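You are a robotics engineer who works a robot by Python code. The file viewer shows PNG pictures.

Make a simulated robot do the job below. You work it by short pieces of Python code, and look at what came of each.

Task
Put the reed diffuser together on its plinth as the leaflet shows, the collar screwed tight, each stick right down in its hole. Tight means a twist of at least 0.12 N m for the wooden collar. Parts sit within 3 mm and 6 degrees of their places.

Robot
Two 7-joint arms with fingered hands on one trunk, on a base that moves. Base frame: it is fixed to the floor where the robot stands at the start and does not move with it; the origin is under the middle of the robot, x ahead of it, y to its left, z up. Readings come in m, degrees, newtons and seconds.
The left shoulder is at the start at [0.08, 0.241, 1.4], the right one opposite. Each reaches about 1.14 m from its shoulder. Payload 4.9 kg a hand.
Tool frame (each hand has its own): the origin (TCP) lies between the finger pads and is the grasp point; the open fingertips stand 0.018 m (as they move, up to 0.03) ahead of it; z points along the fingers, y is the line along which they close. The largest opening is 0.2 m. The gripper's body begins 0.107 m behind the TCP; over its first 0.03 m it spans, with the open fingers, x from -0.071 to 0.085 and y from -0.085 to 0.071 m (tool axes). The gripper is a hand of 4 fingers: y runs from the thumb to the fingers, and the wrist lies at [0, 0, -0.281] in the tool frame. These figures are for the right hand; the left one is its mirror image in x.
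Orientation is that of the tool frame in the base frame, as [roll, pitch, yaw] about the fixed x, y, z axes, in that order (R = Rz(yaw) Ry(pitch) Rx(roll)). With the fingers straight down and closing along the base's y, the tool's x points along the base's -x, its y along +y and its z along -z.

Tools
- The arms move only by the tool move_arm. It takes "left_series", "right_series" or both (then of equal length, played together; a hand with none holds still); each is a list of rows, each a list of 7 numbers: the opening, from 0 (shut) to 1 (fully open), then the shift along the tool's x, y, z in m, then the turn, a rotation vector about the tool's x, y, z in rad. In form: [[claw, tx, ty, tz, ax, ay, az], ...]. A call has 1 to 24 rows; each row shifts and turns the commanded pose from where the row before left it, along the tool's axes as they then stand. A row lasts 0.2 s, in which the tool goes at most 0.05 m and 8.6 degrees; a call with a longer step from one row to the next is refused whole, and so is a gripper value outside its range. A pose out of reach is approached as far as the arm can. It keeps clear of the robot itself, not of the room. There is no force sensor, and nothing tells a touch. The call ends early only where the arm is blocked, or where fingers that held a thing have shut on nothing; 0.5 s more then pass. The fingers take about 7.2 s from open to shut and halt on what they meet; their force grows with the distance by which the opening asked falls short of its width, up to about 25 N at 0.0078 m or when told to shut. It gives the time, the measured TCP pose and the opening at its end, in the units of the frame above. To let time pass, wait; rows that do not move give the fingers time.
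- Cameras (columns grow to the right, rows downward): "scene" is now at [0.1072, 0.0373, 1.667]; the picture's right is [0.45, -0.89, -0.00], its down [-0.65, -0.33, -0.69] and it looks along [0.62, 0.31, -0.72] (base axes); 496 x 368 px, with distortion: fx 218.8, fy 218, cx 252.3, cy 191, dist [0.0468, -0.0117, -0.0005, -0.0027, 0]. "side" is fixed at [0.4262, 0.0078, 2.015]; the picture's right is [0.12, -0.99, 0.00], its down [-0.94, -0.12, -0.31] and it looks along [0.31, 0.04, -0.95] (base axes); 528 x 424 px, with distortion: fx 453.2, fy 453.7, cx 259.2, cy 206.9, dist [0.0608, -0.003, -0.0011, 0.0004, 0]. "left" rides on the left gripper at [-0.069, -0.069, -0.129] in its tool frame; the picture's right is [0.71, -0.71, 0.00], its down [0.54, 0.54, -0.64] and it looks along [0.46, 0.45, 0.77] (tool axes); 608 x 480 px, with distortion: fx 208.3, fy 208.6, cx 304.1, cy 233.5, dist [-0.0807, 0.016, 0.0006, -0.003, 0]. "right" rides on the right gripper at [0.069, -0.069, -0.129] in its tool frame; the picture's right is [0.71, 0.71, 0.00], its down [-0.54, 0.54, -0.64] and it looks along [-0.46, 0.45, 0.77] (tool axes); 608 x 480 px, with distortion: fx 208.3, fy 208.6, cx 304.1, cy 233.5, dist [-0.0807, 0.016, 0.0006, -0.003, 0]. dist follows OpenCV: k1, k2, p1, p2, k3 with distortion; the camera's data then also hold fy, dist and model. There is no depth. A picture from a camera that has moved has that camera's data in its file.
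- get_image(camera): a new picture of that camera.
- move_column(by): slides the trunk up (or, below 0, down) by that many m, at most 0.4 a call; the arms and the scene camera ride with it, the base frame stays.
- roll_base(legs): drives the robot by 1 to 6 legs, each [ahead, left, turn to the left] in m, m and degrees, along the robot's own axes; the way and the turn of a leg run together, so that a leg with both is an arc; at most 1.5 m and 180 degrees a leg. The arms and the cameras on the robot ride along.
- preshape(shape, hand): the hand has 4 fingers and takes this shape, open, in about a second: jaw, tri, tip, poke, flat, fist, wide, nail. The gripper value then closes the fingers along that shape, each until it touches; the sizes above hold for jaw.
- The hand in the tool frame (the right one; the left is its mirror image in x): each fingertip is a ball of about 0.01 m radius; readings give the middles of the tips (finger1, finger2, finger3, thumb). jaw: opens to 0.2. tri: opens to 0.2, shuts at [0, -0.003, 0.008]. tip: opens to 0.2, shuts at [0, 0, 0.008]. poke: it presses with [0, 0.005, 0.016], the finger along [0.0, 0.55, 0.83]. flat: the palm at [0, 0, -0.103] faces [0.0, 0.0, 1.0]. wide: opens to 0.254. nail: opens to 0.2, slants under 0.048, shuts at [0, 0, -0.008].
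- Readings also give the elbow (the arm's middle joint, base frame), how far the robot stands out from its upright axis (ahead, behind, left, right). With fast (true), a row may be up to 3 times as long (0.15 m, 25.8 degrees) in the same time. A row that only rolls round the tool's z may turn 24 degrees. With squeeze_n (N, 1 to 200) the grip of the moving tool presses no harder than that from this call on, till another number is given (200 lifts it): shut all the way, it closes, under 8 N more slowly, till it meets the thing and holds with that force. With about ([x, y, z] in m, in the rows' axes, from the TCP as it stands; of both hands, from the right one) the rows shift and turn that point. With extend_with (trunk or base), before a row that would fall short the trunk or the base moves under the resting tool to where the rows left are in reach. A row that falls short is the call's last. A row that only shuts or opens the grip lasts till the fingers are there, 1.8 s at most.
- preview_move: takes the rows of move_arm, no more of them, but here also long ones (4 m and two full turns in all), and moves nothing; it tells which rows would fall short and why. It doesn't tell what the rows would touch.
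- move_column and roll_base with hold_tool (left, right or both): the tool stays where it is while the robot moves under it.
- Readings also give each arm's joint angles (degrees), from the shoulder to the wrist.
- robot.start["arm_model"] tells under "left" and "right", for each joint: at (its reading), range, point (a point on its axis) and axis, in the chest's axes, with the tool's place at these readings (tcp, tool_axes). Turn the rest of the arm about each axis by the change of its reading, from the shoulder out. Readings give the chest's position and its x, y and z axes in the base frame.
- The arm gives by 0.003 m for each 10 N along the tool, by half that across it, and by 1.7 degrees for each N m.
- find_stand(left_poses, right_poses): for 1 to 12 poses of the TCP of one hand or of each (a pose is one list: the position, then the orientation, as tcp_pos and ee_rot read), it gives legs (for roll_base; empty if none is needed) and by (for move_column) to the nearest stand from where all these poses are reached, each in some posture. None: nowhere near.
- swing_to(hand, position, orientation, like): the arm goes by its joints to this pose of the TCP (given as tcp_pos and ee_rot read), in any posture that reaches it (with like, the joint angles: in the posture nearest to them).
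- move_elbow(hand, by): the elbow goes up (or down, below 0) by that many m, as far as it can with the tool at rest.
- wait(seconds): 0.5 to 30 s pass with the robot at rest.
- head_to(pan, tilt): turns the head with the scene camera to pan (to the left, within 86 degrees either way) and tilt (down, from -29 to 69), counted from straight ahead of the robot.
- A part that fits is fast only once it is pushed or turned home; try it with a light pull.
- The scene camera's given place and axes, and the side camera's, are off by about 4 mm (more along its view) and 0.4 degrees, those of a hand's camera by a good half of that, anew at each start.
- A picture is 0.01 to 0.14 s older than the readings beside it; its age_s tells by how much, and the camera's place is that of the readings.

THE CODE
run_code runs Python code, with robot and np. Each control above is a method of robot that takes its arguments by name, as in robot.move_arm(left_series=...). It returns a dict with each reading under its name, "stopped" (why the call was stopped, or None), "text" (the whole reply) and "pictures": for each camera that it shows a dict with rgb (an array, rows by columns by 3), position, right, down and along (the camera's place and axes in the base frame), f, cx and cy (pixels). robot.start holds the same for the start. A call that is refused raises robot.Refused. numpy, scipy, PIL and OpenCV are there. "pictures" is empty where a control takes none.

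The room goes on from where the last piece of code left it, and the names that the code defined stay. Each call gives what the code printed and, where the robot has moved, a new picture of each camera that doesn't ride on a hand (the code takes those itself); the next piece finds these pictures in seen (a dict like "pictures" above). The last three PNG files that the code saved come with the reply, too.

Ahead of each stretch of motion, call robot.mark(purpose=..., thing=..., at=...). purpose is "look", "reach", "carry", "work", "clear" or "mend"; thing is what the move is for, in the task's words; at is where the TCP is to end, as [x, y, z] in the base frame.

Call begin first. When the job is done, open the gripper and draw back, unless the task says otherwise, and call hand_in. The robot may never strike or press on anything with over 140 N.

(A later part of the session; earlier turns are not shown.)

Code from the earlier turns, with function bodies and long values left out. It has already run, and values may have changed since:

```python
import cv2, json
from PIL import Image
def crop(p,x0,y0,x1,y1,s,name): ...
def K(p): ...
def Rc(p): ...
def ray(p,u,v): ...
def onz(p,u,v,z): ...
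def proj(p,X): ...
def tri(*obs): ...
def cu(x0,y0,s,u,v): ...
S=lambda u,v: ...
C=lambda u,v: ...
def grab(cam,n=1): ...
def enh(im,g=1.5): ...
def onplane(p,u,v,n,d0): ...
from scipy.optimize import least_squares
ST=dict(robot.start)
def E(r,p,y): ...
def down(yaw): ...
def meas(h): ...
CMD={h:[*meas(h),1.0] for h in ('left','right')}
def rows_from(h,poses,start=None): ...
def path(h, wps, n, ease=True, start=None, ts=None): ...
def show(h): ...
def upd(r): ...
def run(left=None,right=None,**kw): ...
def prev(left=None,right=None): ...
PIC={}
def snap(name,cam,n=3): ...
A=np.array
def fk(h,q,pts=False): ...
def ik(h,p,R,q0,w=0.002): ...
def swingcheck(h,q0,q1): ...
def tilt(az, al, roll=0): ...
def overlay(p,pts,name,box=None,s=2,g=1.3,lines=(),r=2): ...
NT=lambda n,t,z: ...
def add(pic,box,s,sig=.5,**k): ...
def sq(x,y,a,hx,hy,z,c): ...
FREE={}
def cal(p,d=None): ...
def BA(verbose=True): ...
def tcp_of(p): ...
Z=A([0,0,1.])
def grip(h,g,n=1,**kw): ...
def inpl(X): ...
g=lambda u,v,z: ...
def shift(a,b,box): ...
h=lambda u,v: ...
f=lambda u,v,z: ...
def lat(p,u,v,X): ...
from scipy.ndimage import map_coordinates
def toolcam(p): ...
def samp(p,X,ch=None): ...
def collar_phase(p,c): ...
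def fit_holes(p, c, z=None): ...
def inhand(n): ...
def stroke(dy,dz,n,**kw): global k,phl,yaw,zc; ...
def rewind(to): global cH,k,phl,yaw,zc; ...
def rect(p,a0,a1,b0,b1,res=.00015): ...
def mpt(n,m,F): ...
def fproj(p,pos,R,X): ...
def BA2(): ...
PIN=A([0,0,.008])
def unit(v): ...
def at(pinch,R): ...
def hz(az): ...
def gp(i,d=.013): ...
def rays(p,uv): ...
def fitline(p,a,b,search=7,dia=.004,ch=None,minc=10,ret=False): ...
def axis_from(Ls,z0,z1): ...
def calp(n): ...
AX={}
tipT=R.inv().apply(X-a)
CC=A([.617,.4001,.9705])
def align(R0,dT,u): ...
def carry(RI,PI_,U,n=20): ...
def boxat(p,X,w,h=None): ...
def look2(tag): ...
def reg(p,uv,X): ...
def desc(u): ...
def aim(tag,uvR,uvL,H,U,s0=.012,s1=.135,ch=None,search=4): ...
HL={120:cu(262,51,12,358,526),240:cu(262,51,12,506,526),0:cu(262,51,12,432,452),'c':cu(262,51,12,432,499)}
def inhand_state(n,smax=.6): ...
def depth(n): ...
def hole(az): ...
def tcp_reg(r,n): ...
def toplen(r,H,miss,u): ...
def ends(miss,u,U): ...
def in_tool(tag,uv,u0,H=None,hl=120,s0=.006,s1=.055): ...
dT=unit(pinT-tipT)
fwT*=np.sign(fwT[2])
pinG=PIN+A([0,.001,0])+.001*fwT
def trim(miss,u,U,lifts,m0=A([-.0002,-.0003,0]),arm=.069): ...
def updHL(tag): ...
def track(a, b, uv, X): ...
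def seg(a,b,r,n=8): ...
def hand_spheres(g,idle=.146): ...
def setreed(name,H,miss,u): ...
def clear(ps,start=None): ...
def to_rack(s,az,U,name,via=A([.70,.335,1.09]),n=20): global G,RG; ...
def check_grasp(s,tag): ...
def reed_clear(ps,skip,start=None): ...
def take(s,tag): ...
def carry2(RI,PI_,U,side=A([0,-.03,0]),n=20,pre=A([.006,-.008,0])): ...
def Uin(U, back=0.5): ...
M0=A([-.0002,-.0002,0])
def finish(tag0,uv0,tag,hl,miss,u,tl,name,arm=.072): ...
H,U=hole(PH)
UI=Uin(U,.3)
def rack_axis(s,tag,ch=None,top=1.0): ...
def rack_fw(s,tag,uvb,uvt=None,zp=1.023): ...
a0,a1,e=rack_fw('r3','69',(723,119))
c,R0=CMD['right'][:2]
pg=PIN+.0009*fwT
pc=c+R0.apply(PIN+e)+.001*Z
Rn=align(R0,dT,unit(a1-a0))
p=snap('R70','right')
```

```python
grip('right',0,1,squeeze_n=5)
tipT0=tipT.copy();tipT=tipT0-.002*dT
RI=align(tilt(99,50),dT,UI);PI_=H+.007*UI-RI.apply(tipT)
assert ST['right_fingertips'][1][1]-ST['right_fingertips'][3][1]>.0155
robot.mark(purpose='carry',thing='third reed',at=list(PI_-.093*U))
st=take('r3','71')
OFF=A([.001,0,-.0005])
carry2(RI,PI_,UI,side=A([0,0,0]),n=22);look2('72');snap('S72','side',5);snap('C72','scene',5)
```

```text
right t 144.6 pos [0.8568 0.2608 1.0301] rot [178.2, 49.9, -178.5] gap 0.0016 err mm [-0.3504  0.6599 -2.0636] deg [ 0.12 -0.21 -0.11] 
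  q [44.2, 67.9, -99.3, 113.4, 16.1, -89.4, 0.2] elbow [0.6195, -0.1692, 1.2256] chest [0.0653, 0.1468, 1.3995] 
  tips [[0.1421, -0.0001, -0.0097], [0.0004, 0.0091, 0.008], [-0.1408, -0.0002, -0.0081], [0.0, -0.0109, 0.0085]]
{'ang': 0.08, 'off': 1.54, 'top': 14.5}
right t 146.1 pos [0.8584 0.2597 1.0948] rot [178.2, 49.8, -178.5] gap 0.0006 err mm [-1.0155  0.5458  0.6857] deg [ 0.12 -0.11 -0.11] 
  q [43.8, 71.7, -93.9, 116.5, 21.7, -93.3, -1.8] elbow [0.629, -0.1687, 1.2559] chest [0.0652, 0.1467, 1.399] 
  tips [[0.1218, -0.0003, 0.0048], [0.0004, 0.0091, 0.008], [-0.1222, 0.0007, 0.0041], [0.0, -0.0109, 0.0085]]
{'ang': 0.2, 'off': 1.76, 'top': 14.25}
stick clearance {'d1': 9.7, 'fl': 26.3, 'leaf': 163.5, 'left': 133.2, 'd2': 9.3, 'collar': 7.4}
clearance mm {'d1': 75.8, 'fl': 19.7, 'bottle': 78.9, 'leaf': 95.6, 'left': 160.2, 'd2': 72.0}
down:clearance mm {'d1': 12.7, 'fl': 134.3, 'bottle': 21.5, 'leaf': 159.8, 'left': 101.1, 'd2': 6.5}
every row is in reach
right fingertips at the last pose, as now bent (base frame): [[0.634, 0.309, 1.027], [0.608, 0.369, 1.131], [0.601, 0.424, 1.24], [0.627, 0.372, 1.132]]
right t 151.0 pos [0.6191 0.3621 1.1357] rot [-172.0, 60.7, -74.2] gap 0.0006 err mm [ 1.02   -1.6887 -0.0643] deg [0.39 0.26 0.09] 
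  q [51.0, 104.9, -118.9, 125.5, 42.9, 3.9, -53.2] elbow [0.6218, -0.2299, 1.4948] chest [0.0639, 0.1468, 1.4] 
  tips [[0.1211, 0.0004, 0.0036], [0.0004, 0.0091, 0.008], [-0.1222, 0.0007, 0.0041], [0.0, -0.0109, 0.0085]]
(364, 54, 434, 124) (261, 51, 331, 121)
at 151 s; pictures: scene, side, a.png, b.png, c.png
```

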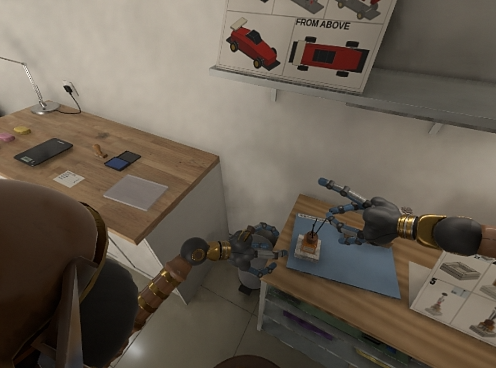

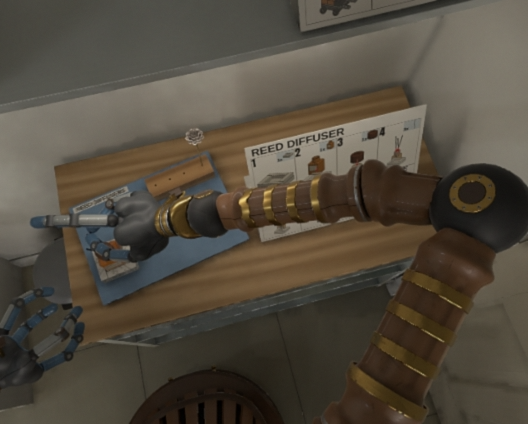

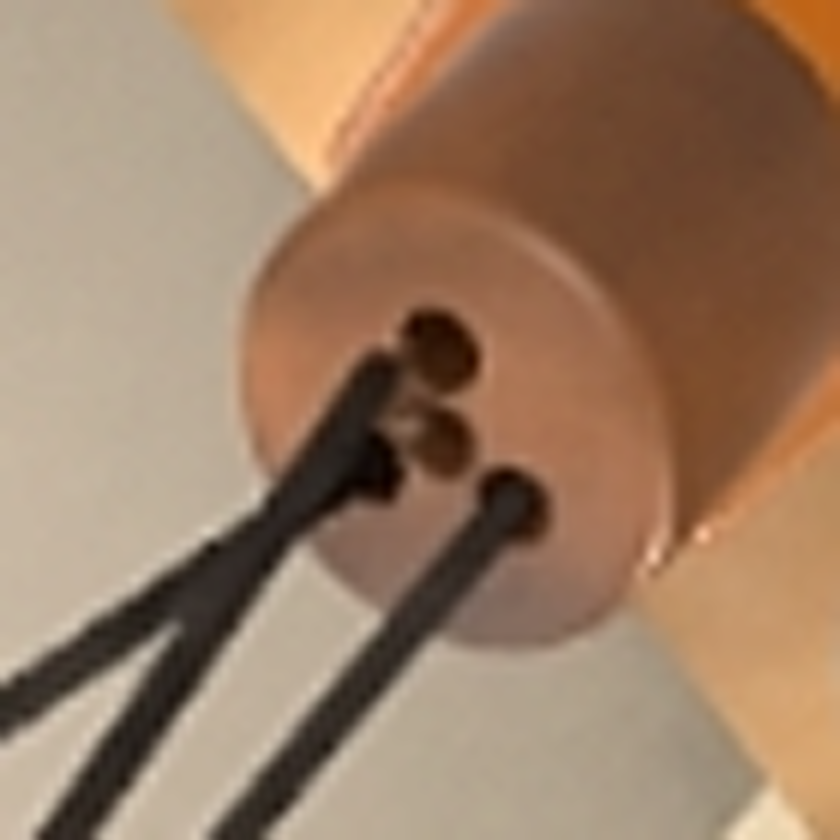

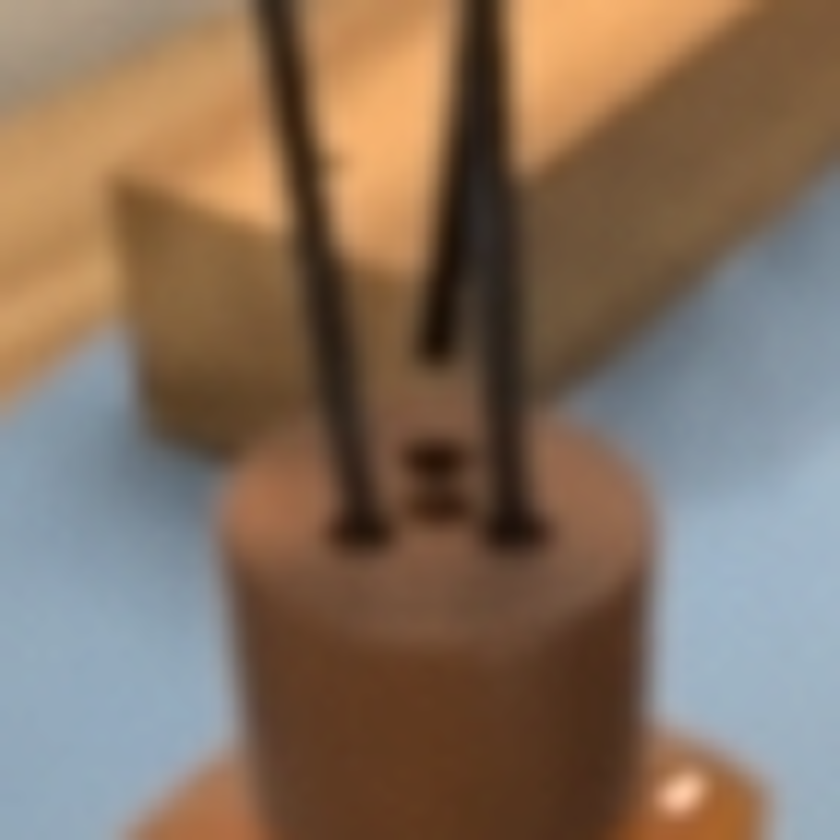

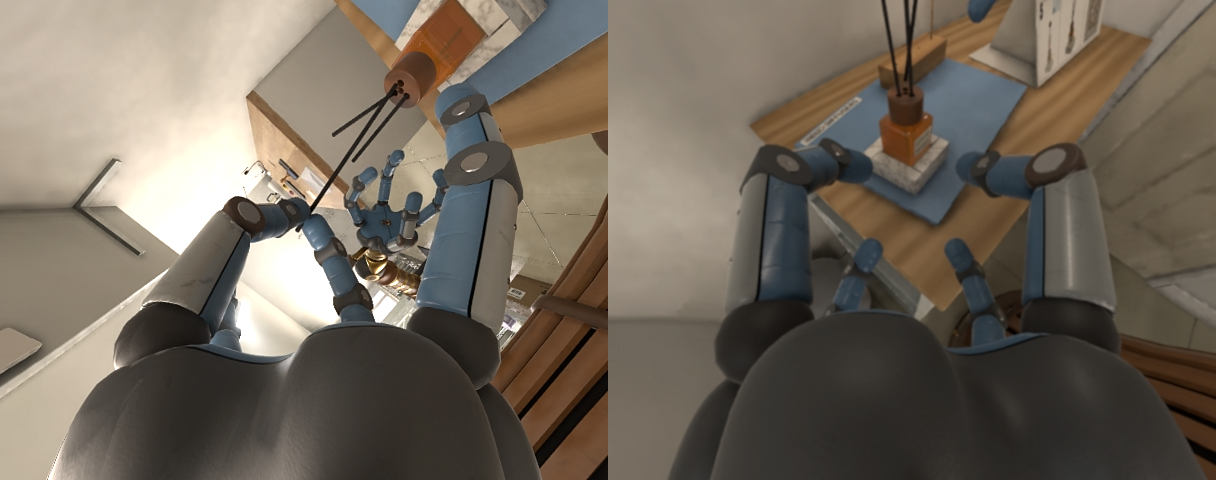

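```python
updHL('72');uvA=cu(364,54,12,440,351);print(HL[0],cu(261,51,12,438,459))
r=reg(PIC['R72'],uvA,H);l=reg(PIC['L72'],HL[0],H)
X,e=tri((r,*cu(364,54,12,381,370)),(l,*cu(261,51,12,435,357)));print((X-H)*1e3,e)
a,R=tcp_reg(r,'R72');pin=a+R.apply(PIN+A([0,-.0005,0])+.0005*fwT);u_=unit(pin-X);print(desc(u_),np.linalg.norm(pin-X),R.inv().apply(X-a),tipT)
hgt=(X-H)[2]/u_[2];miss_=X-hgt*u_-H;print(hgt,miss_*1e3)
def minus(p,q):  # picture with what stood there before painted out
    p=dict(p);a=p['rgb'].astype(float);b=q['rgb'].astype(float);p['rgb']=np.clip(128*(a+8)/(b+8),0,255).astype(np.uint8);return p
miss,u,r,l=in_tool('72',uvA,U,hl=0,s0=.012,s1=.135)
L=fitline(l,H+.012*U,H+.135*U,4);print(L['pts'][:,1].round(0))
```

```text
left drift (0.989, array([-0.4736,  0.3101]))
(np.float64(297.0680338541667), np.float64(88.51839955647787)) (297.0416666666667, 88.79166666666666)
[ 3.2377 -1.2243  7.2913] [0.0001, 0.0001]
tilt 9.6 az -107.8 0.15651439284501031 [ 0.1234 -0.0017  0.1042] [0.1225 0.0014 0.1046]
0.007393796218725717 [ 3.6137 -0.0564  0.    ]
cnt [58, 23] miss mm [ 8.8122 -7.7392  0.    ] tilt 10.9 az 167.5 want tilt 10.0 az -106.3
    72 forward mm 27.59 y 11.89 dir [-0.8988  0.1095 -0.4244] [[0.0004, 0.0091, 0.008], [0.0, -0.0109, 0.0085]]
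[72. 71. 69. 67. 65. 63. 61. 59. 57. 55. 53. 51. 49. 47. 45. 43. 40. 38.
 36. 34. 31. 29. 27.]
at 151 s; pictures: none, as the robot has not moved
```

```python
u=u_;miss=miss_
run(right=path('right',[(CMD['right'][0]-(miss-M0)-.003*u,None,0)],3));look2('73')
```

```text
right t 151.8 pos [0.616  0.3628 1.1324] rot [-172.0, 60.5, -74.2] gap 0.0006 err mm [ 1.5811 -1.319  -0.4059] deg [0.19 0.21 0.09] 
  q [51.1, 104.2, -118.8, 125.7, 42.6, 3.2, -53.5] elbow [0.6261, -0.2349, 1.4916] chest [0.0638, 0.1469, 1.3999] 
  tips [[0.1211, 0.0004, 0.0036], [0.0004, 0.0091, 0.008], [-0.1222, 0.0007, 0.0041], [0.0, -0.0109, 0.0085]]
(361, 53, 431, 123) (261, 50, 331, 120)
at 152 s; pictures: scene, side, a.png, b.png, c.png
```

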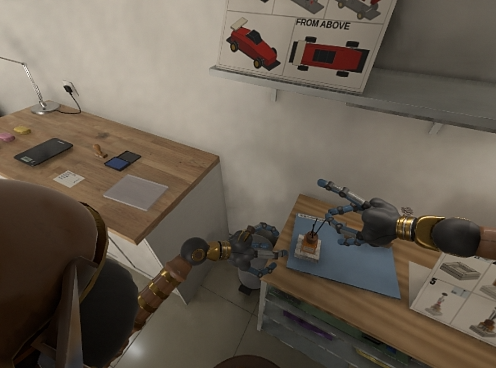

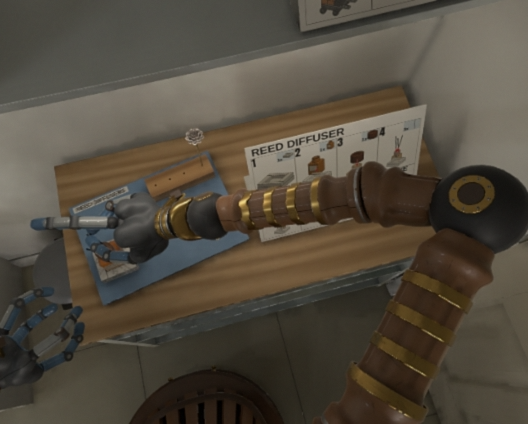

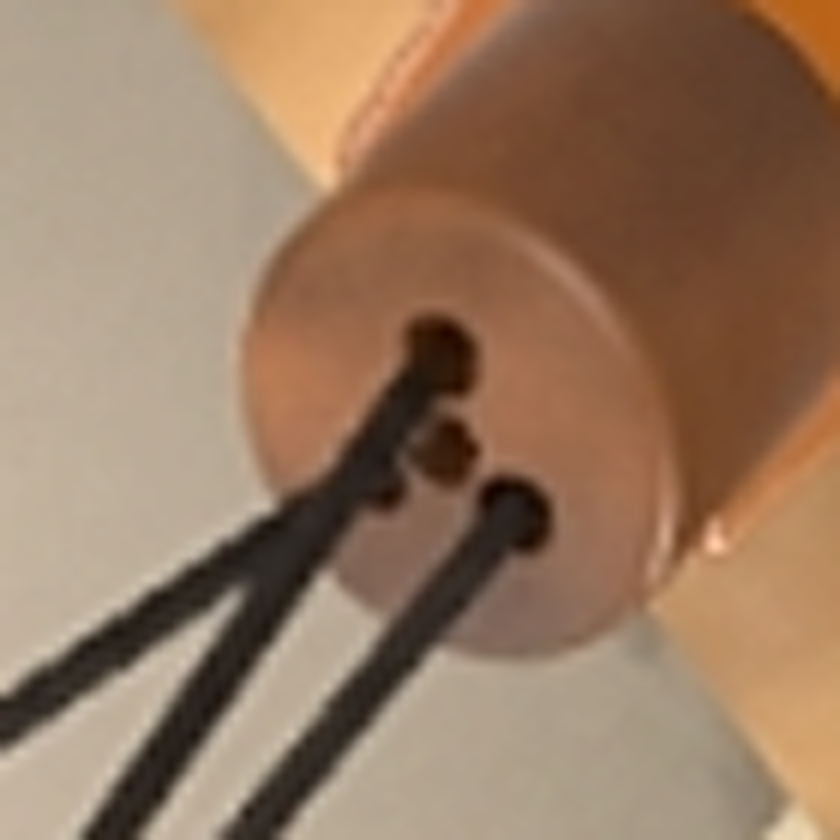

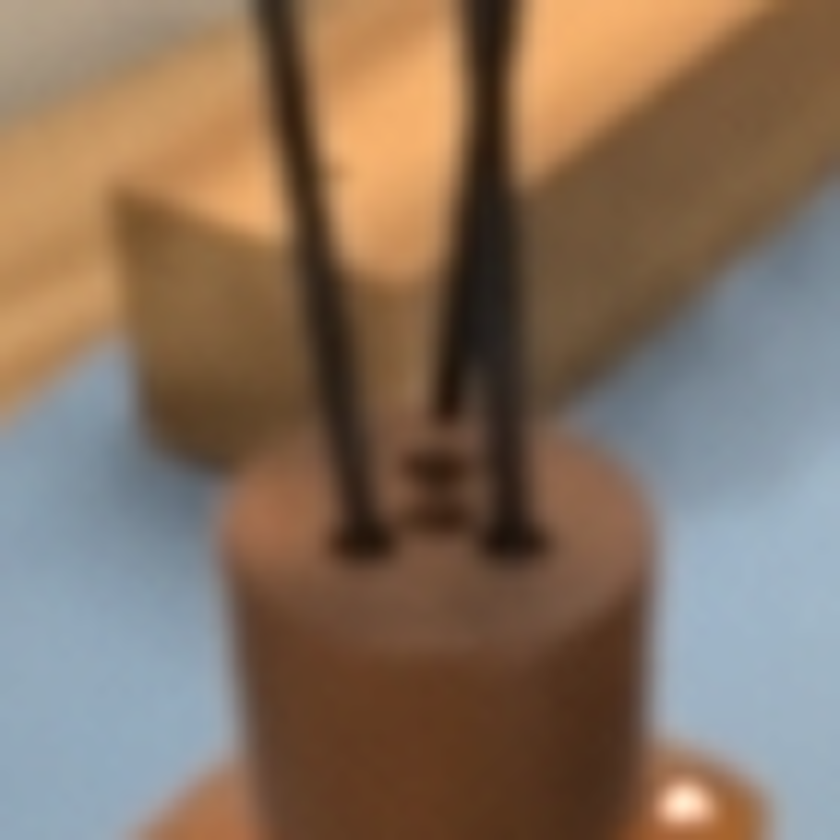

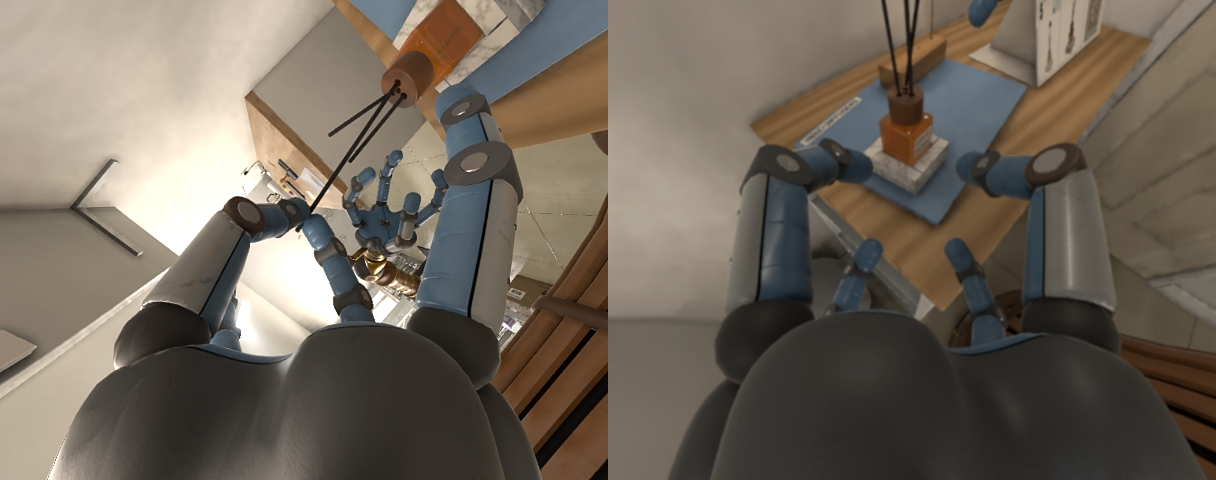

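```python
updHL('73');uvA=cu(361,53,12,442,356);print(HL[0],cu(261,50,12,438,467),inhand_state('R72',.4),inhand_state('R73',.4))
r=reg(PIC['R73'],uvA,H);l=reg(PIC['L73'],HL[0],H)
X,e=tri((r,*cu(364,54,12,381,370)),(l,*cu(261,50,12,447,416)));print((X-H)*1e3,e)
hgt=(X-H)[2]/u[2];miss=X-hgt*u-H;print(hgt,miss*1e3)
if np.linalg.norm(miss-M0)<.0014:
    robot.mark(purpose='work',thing='third reed',at=list(CMD['right'][0]-.089*u))
    c=CMD['right'][0]-.9*(miss-M0)
    run(right=path('right',[(c-.0015*u,None,0),(c-.02*u,None,0)],7))
    look2('74');print(inhand_state('R74',.3),depth('R74'))
```

```text
left drift (0.989, array([-0.3709,  0.183 ]))
(np.float64(297.1707255045573), np.float64(88.39129384358725)) (297.0416666666667, 88.45833333333334) {'ang': 0.22, 'off': 1.8, 'top': 14.0} {'ang': 0.24, 'off': 1.79, 'top': 14.0}
[ 0.5194 -1.0482  4.2136] [0.0001, 0.0001]
0.0042728563523302425 [ 0.7367 -0.3733  0.    ]
right t 153.5 pos [0.6133 0.369  1.1145] rot [-172.0, 60.5, -74.1] gap 0.0006 err mm [-1.293   1.566   1.4168] deg [0.19 0.21 0.19] 
  q [50.5, 101.1, -119.6, 124.7, 41.2, 1.8, -54.4] elbow [0.6304, -0.2306, 1.4665] chest [0.0638, 0.1469, 1.4] 
  tips [[0.1211, 0.0004, 0.0036], [0.0004, 0.0091, 0.008], [-0.1222, 0.0007, 0.0041], [0.0, -0.0109, 0.0085]]
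(351, 66, 421, 136) (261, 50, 331, 120)
{'ang': 0.36, 'off': 1.82, 'top': 14.0} 15.272711550620555
at 153 s; pictures: scene, side, a.png, b.png, c.png
```

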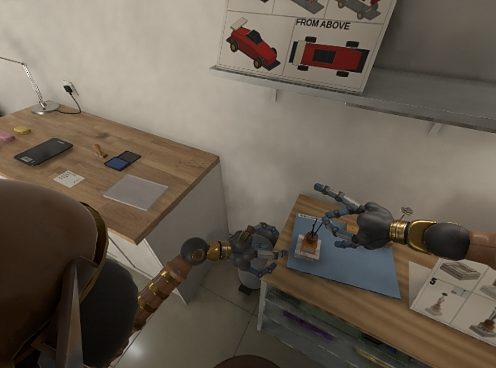

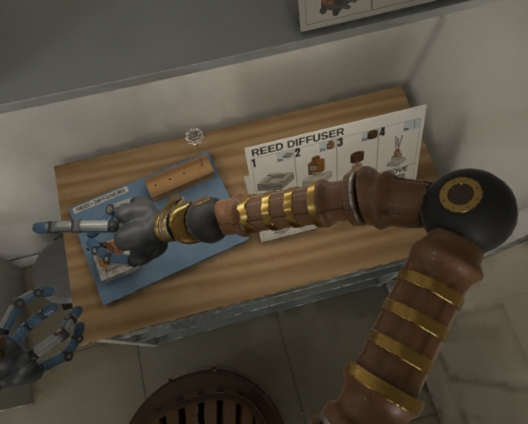

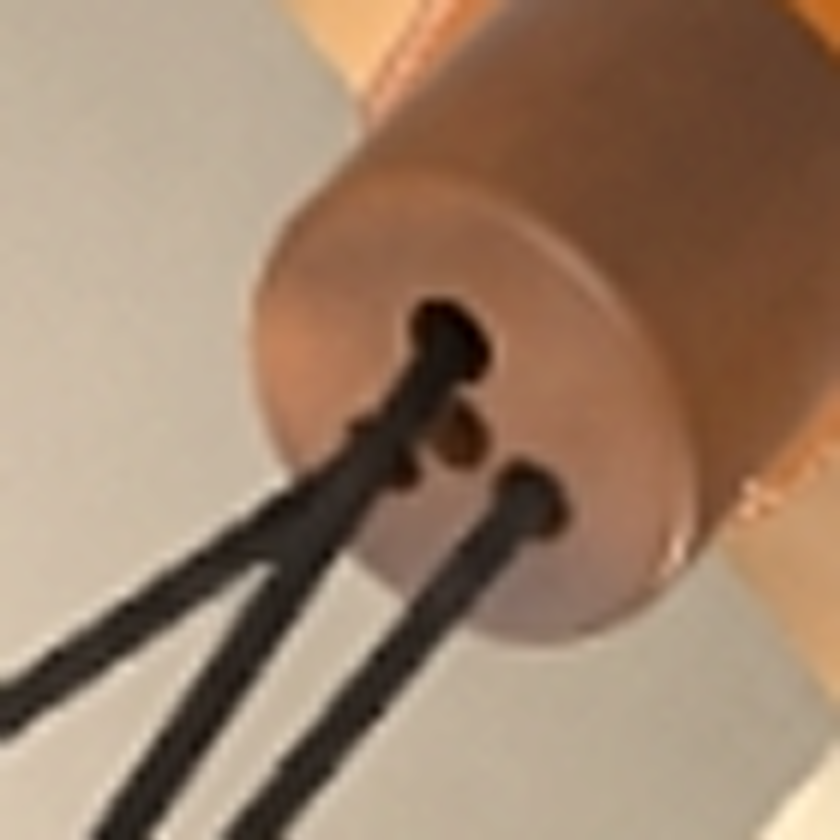

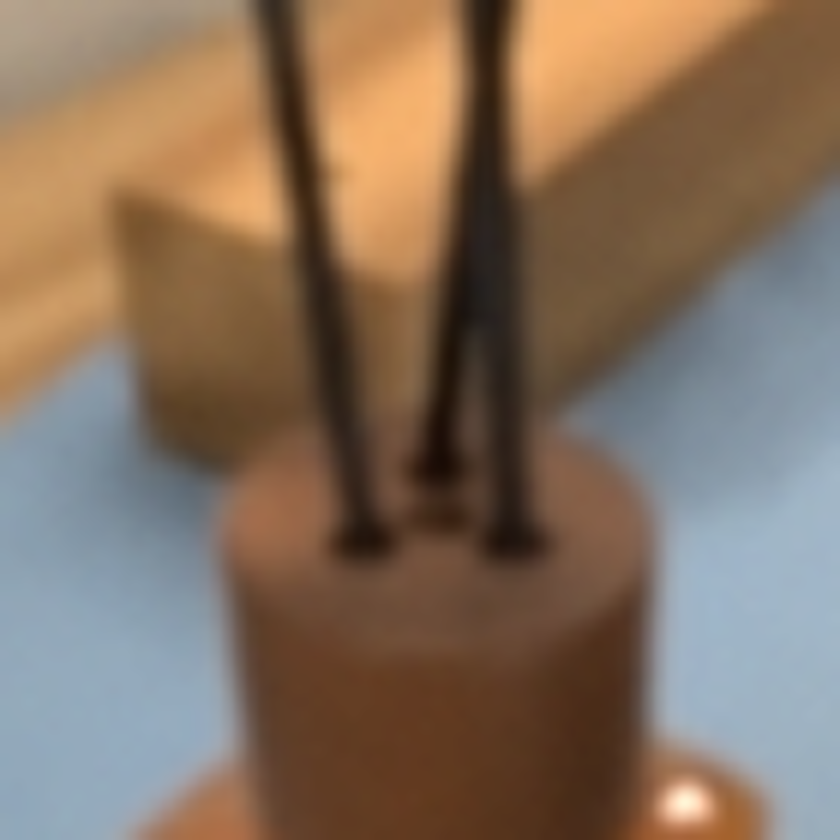

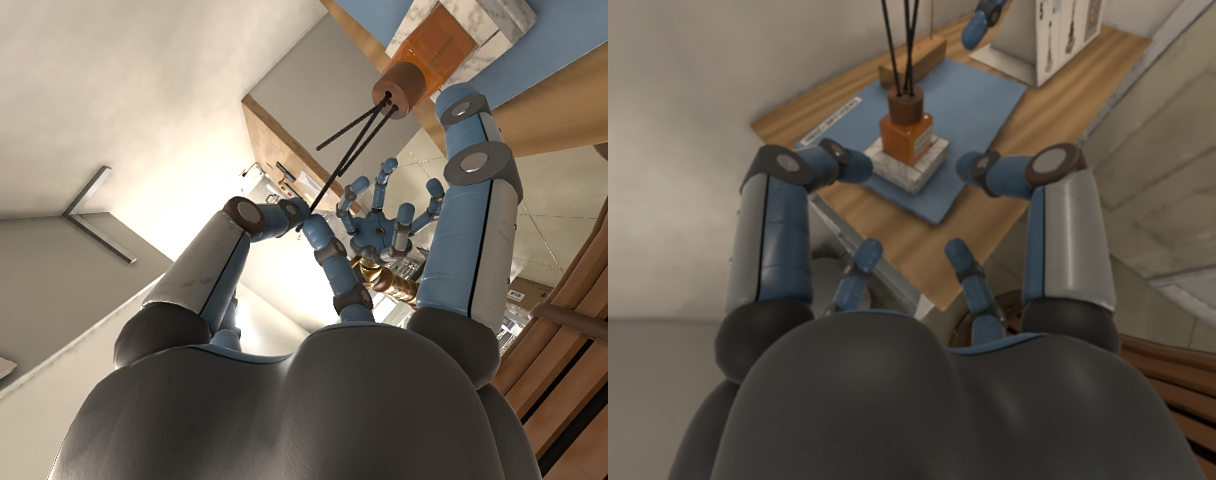

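```python
ps=path('right',[(CMD['right'][0]-.0655*UI,None,0)],10);clear(ps)
run(right=ps);look2('75');print(depth('R75'));snap('S75','side',6);snap('C75','scene',6)
```

```text
clearance mm {'d1': 12.9, 'fl': 140.0, 'bottle': 23.4, 'leaf': 163.7, 'left': 104.8, 'd2': 7.3}
right t 156.0 pos [0.617  0.3781 1.0488] rot [-172.0, 60.5, -74.2] gap 0.0006 err mm [-0.6905  0.0736  0.2804] deg [0.19 0.21 0.09] 
  q [48.7, 93.0, -122.8, 119.9, 37.0, 0.7, -56.9] elbow [0.637, -0.2202, 1.4019] chest [0.0638, 0.147, 1.4] 
  tips [[0.1211, 0.0004, 0.0036], [0.0004, 0.0091, 0.008], [-0.1222, 0.0007, 0.0041], [0.0, -0.0109, 0.0085]]
(318, 116, 388, 186) (261, 50, 331, 120)
80.50317151926511
at 156 s; pictures: scene, side, a.png, b.png, c.png
```

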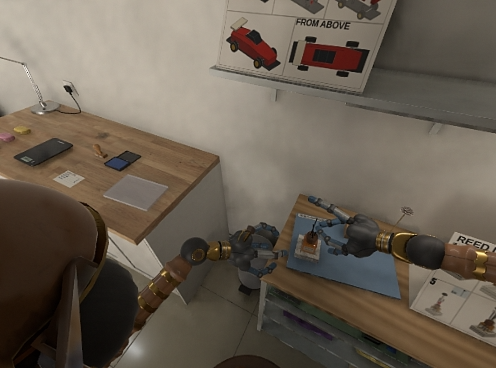

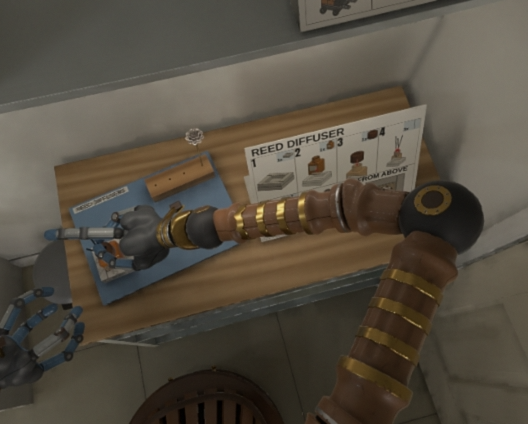

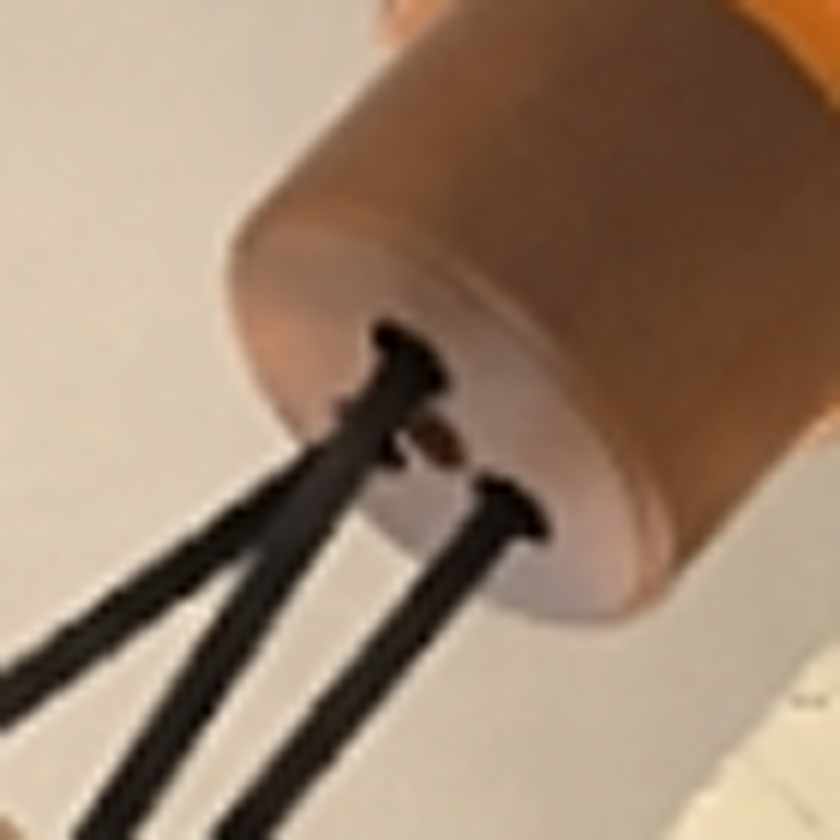

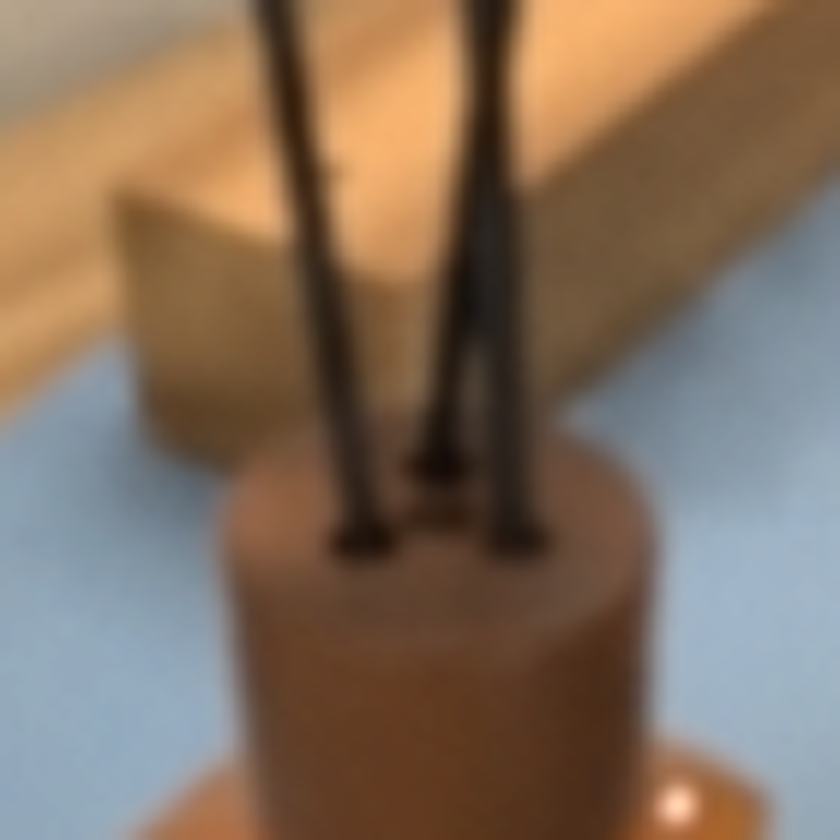

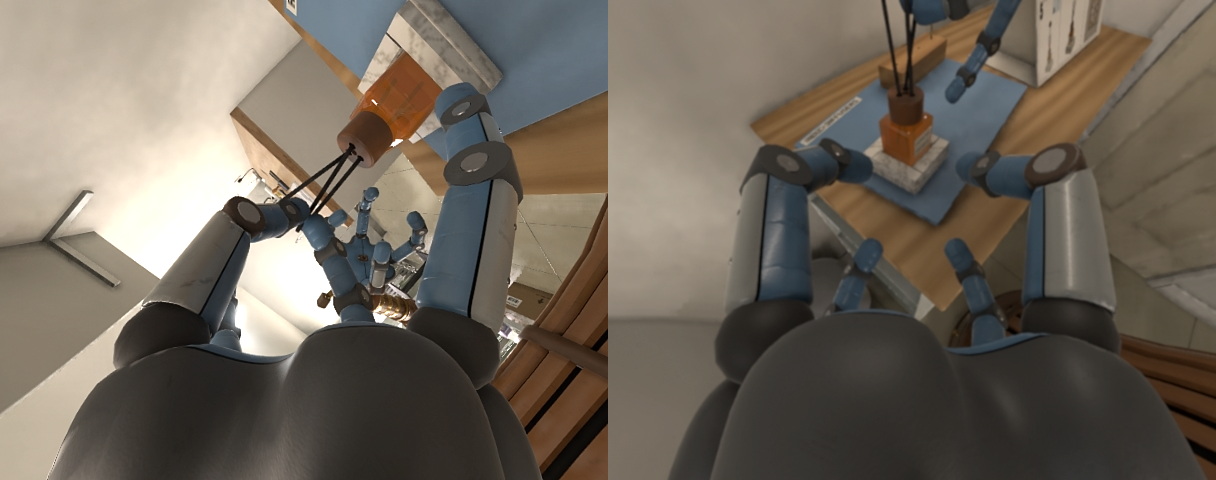

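```python
from scipy.special import erf
def fit_over(l,tag,bg,H,U,s0=.004,s1=.052,dia=.004):
    sh=shift(bg,'L'+tag,(276,100,322,128))[1]
    Bm=cv2.warpAffine(PIC[bg]['rgb'].astype(np.float32),np.float32([[1,0,sh[0]],[0,1,sh[1]]]),(608,480)).mean(2);I=l['rgb'].astype(float).mean(2)
    X=H+np.linspace(s0,s1,40)[:,None]*U;uv=proj(l,X);side=unit(np.cross(U,H-l['position']));hw=np.abs(proj(l,X+side*dia/2)-uv)[:,0]
    rows=np.arange(int(uv[-1,1])+1,int(uv[0,1]));cx=np.interp(rows,uv[::-1,1],uv[::-1,0]);w=np.interp(rows,uv[::-1,1],hw[::-1]);t=(rows-rows[0])/(rows[-1]-rows[0])
    cols=np.round(cx)[:,None].astype(int)+np.arange(-5,6);Bv=Bm[rows[:,None],cols];Iv=I[rows[:,None],cols]
    def f(x):
        d=cols-(cx+x[0]*(1-t)+x[1]*t)[:,None];m=.5*(erf((d+w[:,None])/x[4])-erf((d-w[:,None])/x[4]))
        return ((x[2]*Bv*(1-m)+m*x[3])-Iv).ravel()
    s=least_squares(f,[0,0,1,10,1.1],loss='soft_l1',f_scale=3);print('left fit',s.x.round(2),np.sqrt((s.fun**2).mean()).round(1))
    D=rays(l,np.c_[cx+s.x[0]*(1-t)+s.x[1]*t,rows]);return dict(o=A(l['position']),n=np.linalg.svd(D)[2][2])
def meas3(tag,uv):
    updHL(tag);r=reg(PIC['R'+tag],uv,H);l=reg(PIC['L'+tag],HL[0],H)
    LR=fitline(r,H+.014*U,H+.05*U,2);LL=fit_over(l,tag,'L70',H,U)
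    a0,a1,_=axis_from([LR,LL],H[2],H[2]+.1);print('planes',LR['cnt'],(a0-H)*1e3,desc(unit(a1-a0)));ends(a0-H,unit(a1-a0),U)
    a,R=tcp_reg(r,'R'+tag);d=ray(r,*uv)[1];a2=A(PIC['R'+tag]['st']['right_tcp_pos']);a=a+d*((a2-a)@d)/2
    pin=a+R.apply(PIN+A([0,-.0005,0])+.0005*fwT);u_=unit(pin-H-M0);print('by hand',desc(u_),'pinch above hole',np.linalg.norm(pin-H)*1e3);ends(M0,u_,U)
    return a0-H,unit(a1-a0),u_,np.linalg.norm(pin-H),r
uvA=cu(318,116,12,410,359)
miss,u,u_,ph_,r=meas3('75',uvA);print(toplen(r,H,M0,u_))
```

```text
left drift (0.979, array([-0.4426,  0.1758]))
left fit [-0.93  0.15  1.2  15.91  1.04] 7.5
planes 58 [-0.3044 -0.1808  0.    ] tilt 8.8 az -132.2
  angle 4.35 foot [ 4.2 -4.8] top [-4.9  4.4]
by hand tilt 9.5 az -118.9 pinch above hole 75.0747556201129
  angle 2.19 foot [ 2.5 -2. ] top [-2.9  1.6]
89.2000000000004
at 156 s; pictures: none, as the robot has not moved
```

```python
def fit_over(l,tag,bg,H,U,s0=.005,s1=.05,dia=.004):
    sh=shift(bg,'L'+tag,(195,105,240,135))[1]
    Bm=cv2.warpAffine(PIC[bg]['rgb'].astype(np.float32),np.float32([[1,0,sh[0]],[0,1,sh[1]]]),(608,480)).mean(2);I=l['rgb'].astype(float).mean(2)
    X=H+np.linspace(s0,s1,40)[:,None]*U;uv=proj(l,X);side=unit(np.cross(U,H-l['position']));hw=np.abs(proj(l,X+side*dia/2)-uv)[:,0]
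    rows=np.arange(int(uv[-1,1])+1,int(uv[0,1]));cx=np.interp(rows,uv[::-1,1],uv[::-1,0]);w=np.interp(rows,uv[::-1,1],hw[::-1]);t=(rows-rows[0])/(rows[-1]-rows[0])
    cols=np.round(cx)[:,None].astype(int)+np.arange(-6,9);Iv=I[rows[:,None],cols]
    def f(x):
        Bv=map_coordinates(Bm,[rows[:,None]+0*cols,cols-(x[4]*(1-t)+x[5]*t)[:,None]],order=3)
        d=cols-(cx+x[0]*(1-t)+x[1]*t)[:,None];m=.5*(erf((d+w[:,None])/x[3])-erf((d-w[:,None])/x[3]));P_=Bv*(1-m)+m*x[2]
        g=(P_*Iv).sum(1)/(P_*P_).sum(1);return (g[:,None]*P_-Iv).ravel()
    s=least_squares(f,[0,0,10,1.1,0,0],loss='soft_l1',f_scale=3,diff_step=None);print('left fit',sh,s.x.round(2),np.sqrt((s.fun**2).mean()).round(1),rows[[0,-1]])
    D=rays(l,np.c_[cx+s.x[0]*(1-t)+s.x[1]*t,rows]);return dict(o=A(l['position']),n=np.linalg.svd(D)[2][2])
miss,u,u_,ph_,r=meas3('75',uvA)
l=reg(PIC['L75'],HL[0],H)
for tg in('73','74'):
    updHL(tg);fit_over(reg(PIC['L'+tg],HL[0],H),tg,'L70',H,U,s0=.009)
updHL('75')
overlay(l,[H+s*U for s in np.arange(0,.08,.01)],'a.png',(260,0,340,105),9,1.9)
sd=cal(PIC['S75']);overlay(sd,[CC,H+.089*U],'b.png',boxat(sd,CC+.04*Z,60),14,1.9)
ims=[cv2.resize(enh(PIC[n]['rgb'][0:105,270:325],1.8),None,fx=8,fy=8,interpolation=cv2.INTER_CUBIC) for n in('L70','L74','L75')];Image.fromarray(np.hstack(ims)).save('c.png')
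```

```text
left drift (0.979, array([-0.4426,  0.1758]))
left fit [-0.0296  0.0591] [-0.85  0.25 13.19  1.19  0.    0.  ] 7.6 [36 82]
planes 58 [-0.1229 -0.4536  0.    ] tilt 8.7 az -134.1
  angle 4.64 foot [ 4.7 -5.4] top [-4.9  4.5]
by hand tilt 9.5 az -118.9 pinch above hole 75.0747556201129
  angle 2.19 foot [ 2.5 -2. ] top [-2.9  1.6]
left drift (0.989, array([-0.3709,  0.183 ]))
left fit [-0.0707  0.1116] [-0.93  0.44 12.66  1.2   0.    0.  ] 7.9 [36 79]
left drift (0.986, array([-0.3342,  0.1594]))
left fit [-0.0918  0.1319] [-1.27  0.02 13.33  1.2   0.    0.  ] 7.6 [36 79]
left drift (0.979, array([-0.4426,  0.1758]))
at 156 s; pictures: a.png, b.png, c.png
```

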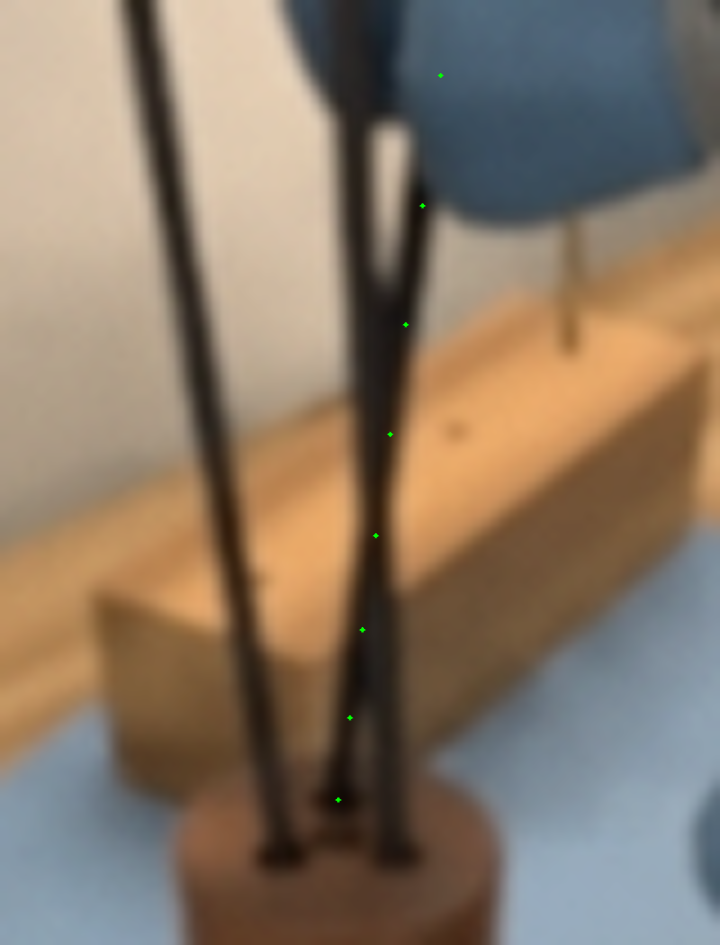

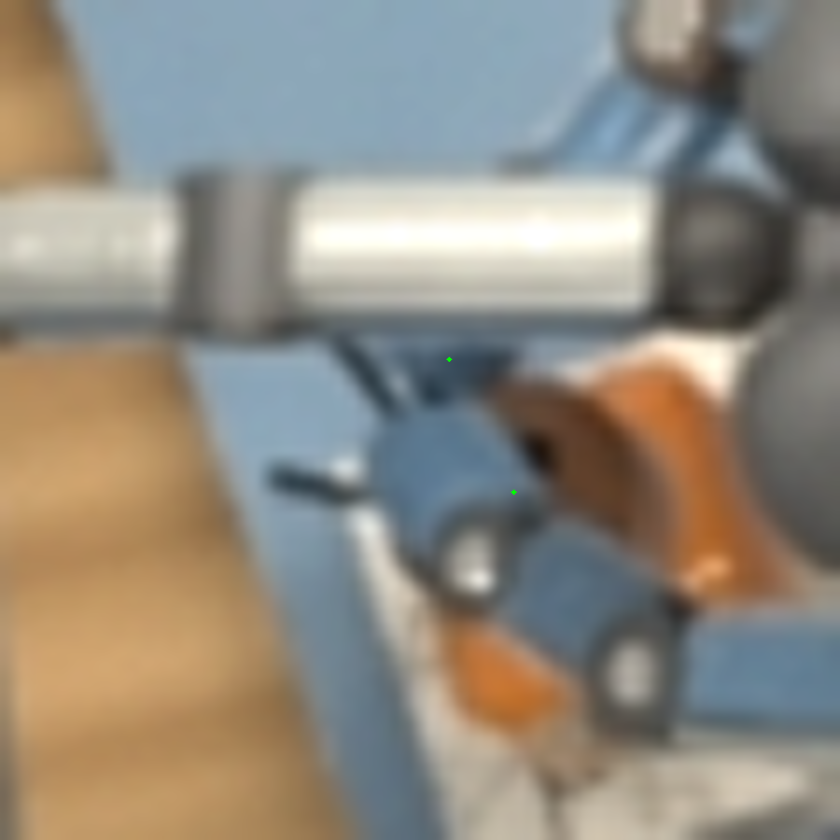

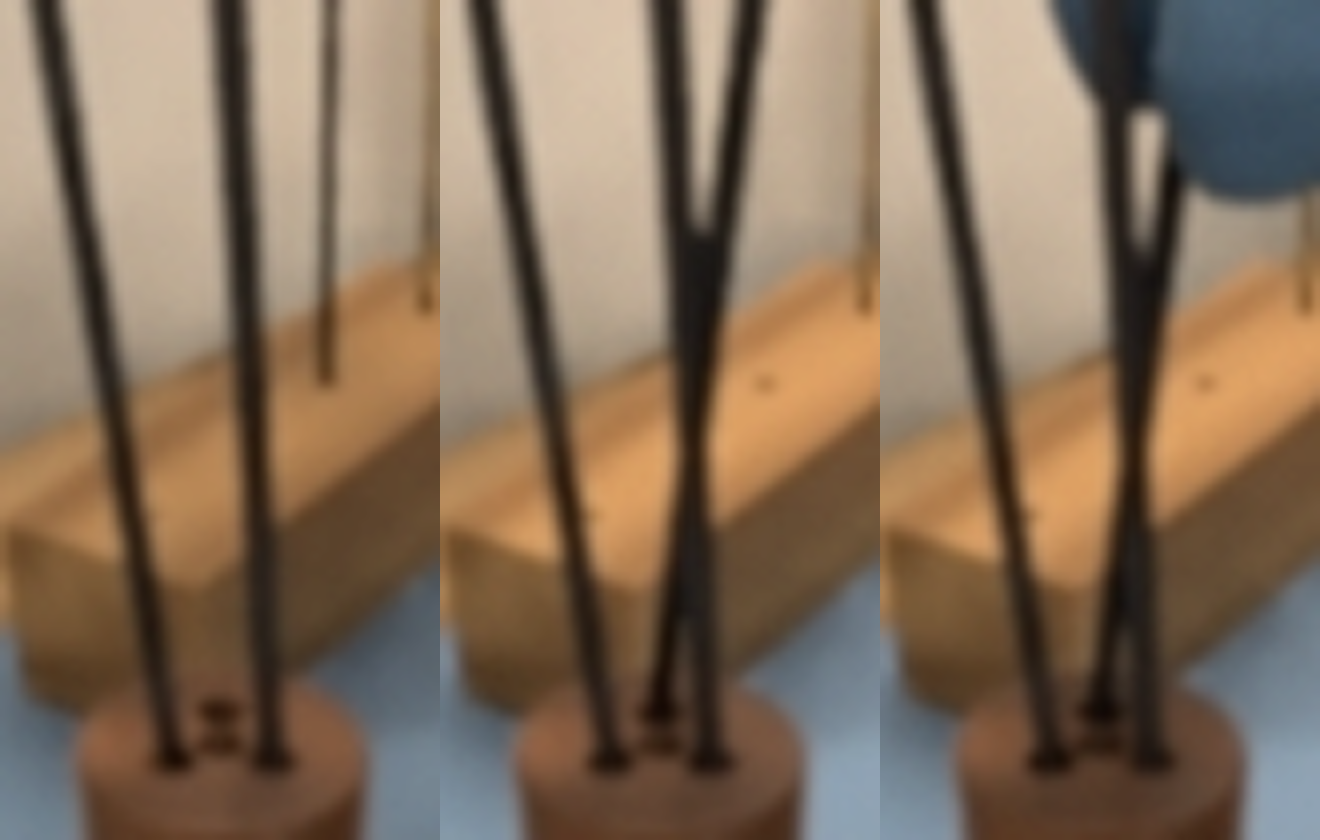

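```python
u=unit(U+A([-2.8,2.0,0])/85);d_=.0032
run(right=trim(M0,u,UI,[(.5,-.2*d_),(1,-.6*d_),(1,-d_)],m0=M0,arm=.075));look2('76')
uvB=track('R75','R76',uvA,H);print(uvB)
miss,u,u_,ph_,r=meas3('76',uvB);print(toplen(r,H,M0,u_),depth('R76'))
l=reg(PIC['L76'],HL[0],H);overlay(l,[H+s*U for s in np.arange(0,.08,.01)],'b.png',(260,0,340,105),9,1.9)
overlay(r,[H+s*U for s in np.arange(0,.09,.01)],'a.png',(280,120,390,245),8,1.7)
```

```text
right t 157.1 pos [0.6209 0.3774 1.0439] rot [-175.4, 62.1, -76.9] gap 0.0006 err mm [ 0.2927  0.2898 -1.2195] deg [ 0.29  0.24 -0.  ] 
  q [48.4, 93.1, -124.1, 118.3, 37.3, 4.3, -56.2] elbow [0.6414, -0.2221, 1.4021] chest [0.0639, 0.1469, 1.4] 
  tips [[0.1211, 0.0004, 0.0036], [0.0004, 0.0091, 0.008], [-0.1222, 0.0007, 0.0041], [0.0, -0.0109, 0.0085]]
(315, 117, 385, 187) (261, 51, 331, 121)
[349.6469 148.1684]
left drift (0.978, array([-0.3298,  0.3159]))
left fit [-0.0931  0.1668] [-0.86  0.14 13.28  1.17  0.    0.  ] 7.2 [36 83]
planes 58 [-0.3578 -0.1335  0.    ] tilt 8.6 az -120.3
  angle 2.68 foot [ 1.9 -3.4] top [-2.6  3.1]
by hand tilt 9.8 az -107.2 pinch above hole 71.71356545625076
  angle 0.23 foot [-0.  -0.5] top [-0.4  0.1]
85.80000000000031 84.00048522710797
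at 157 s; pictures: scene, side, c.png, b.png, a.png
```

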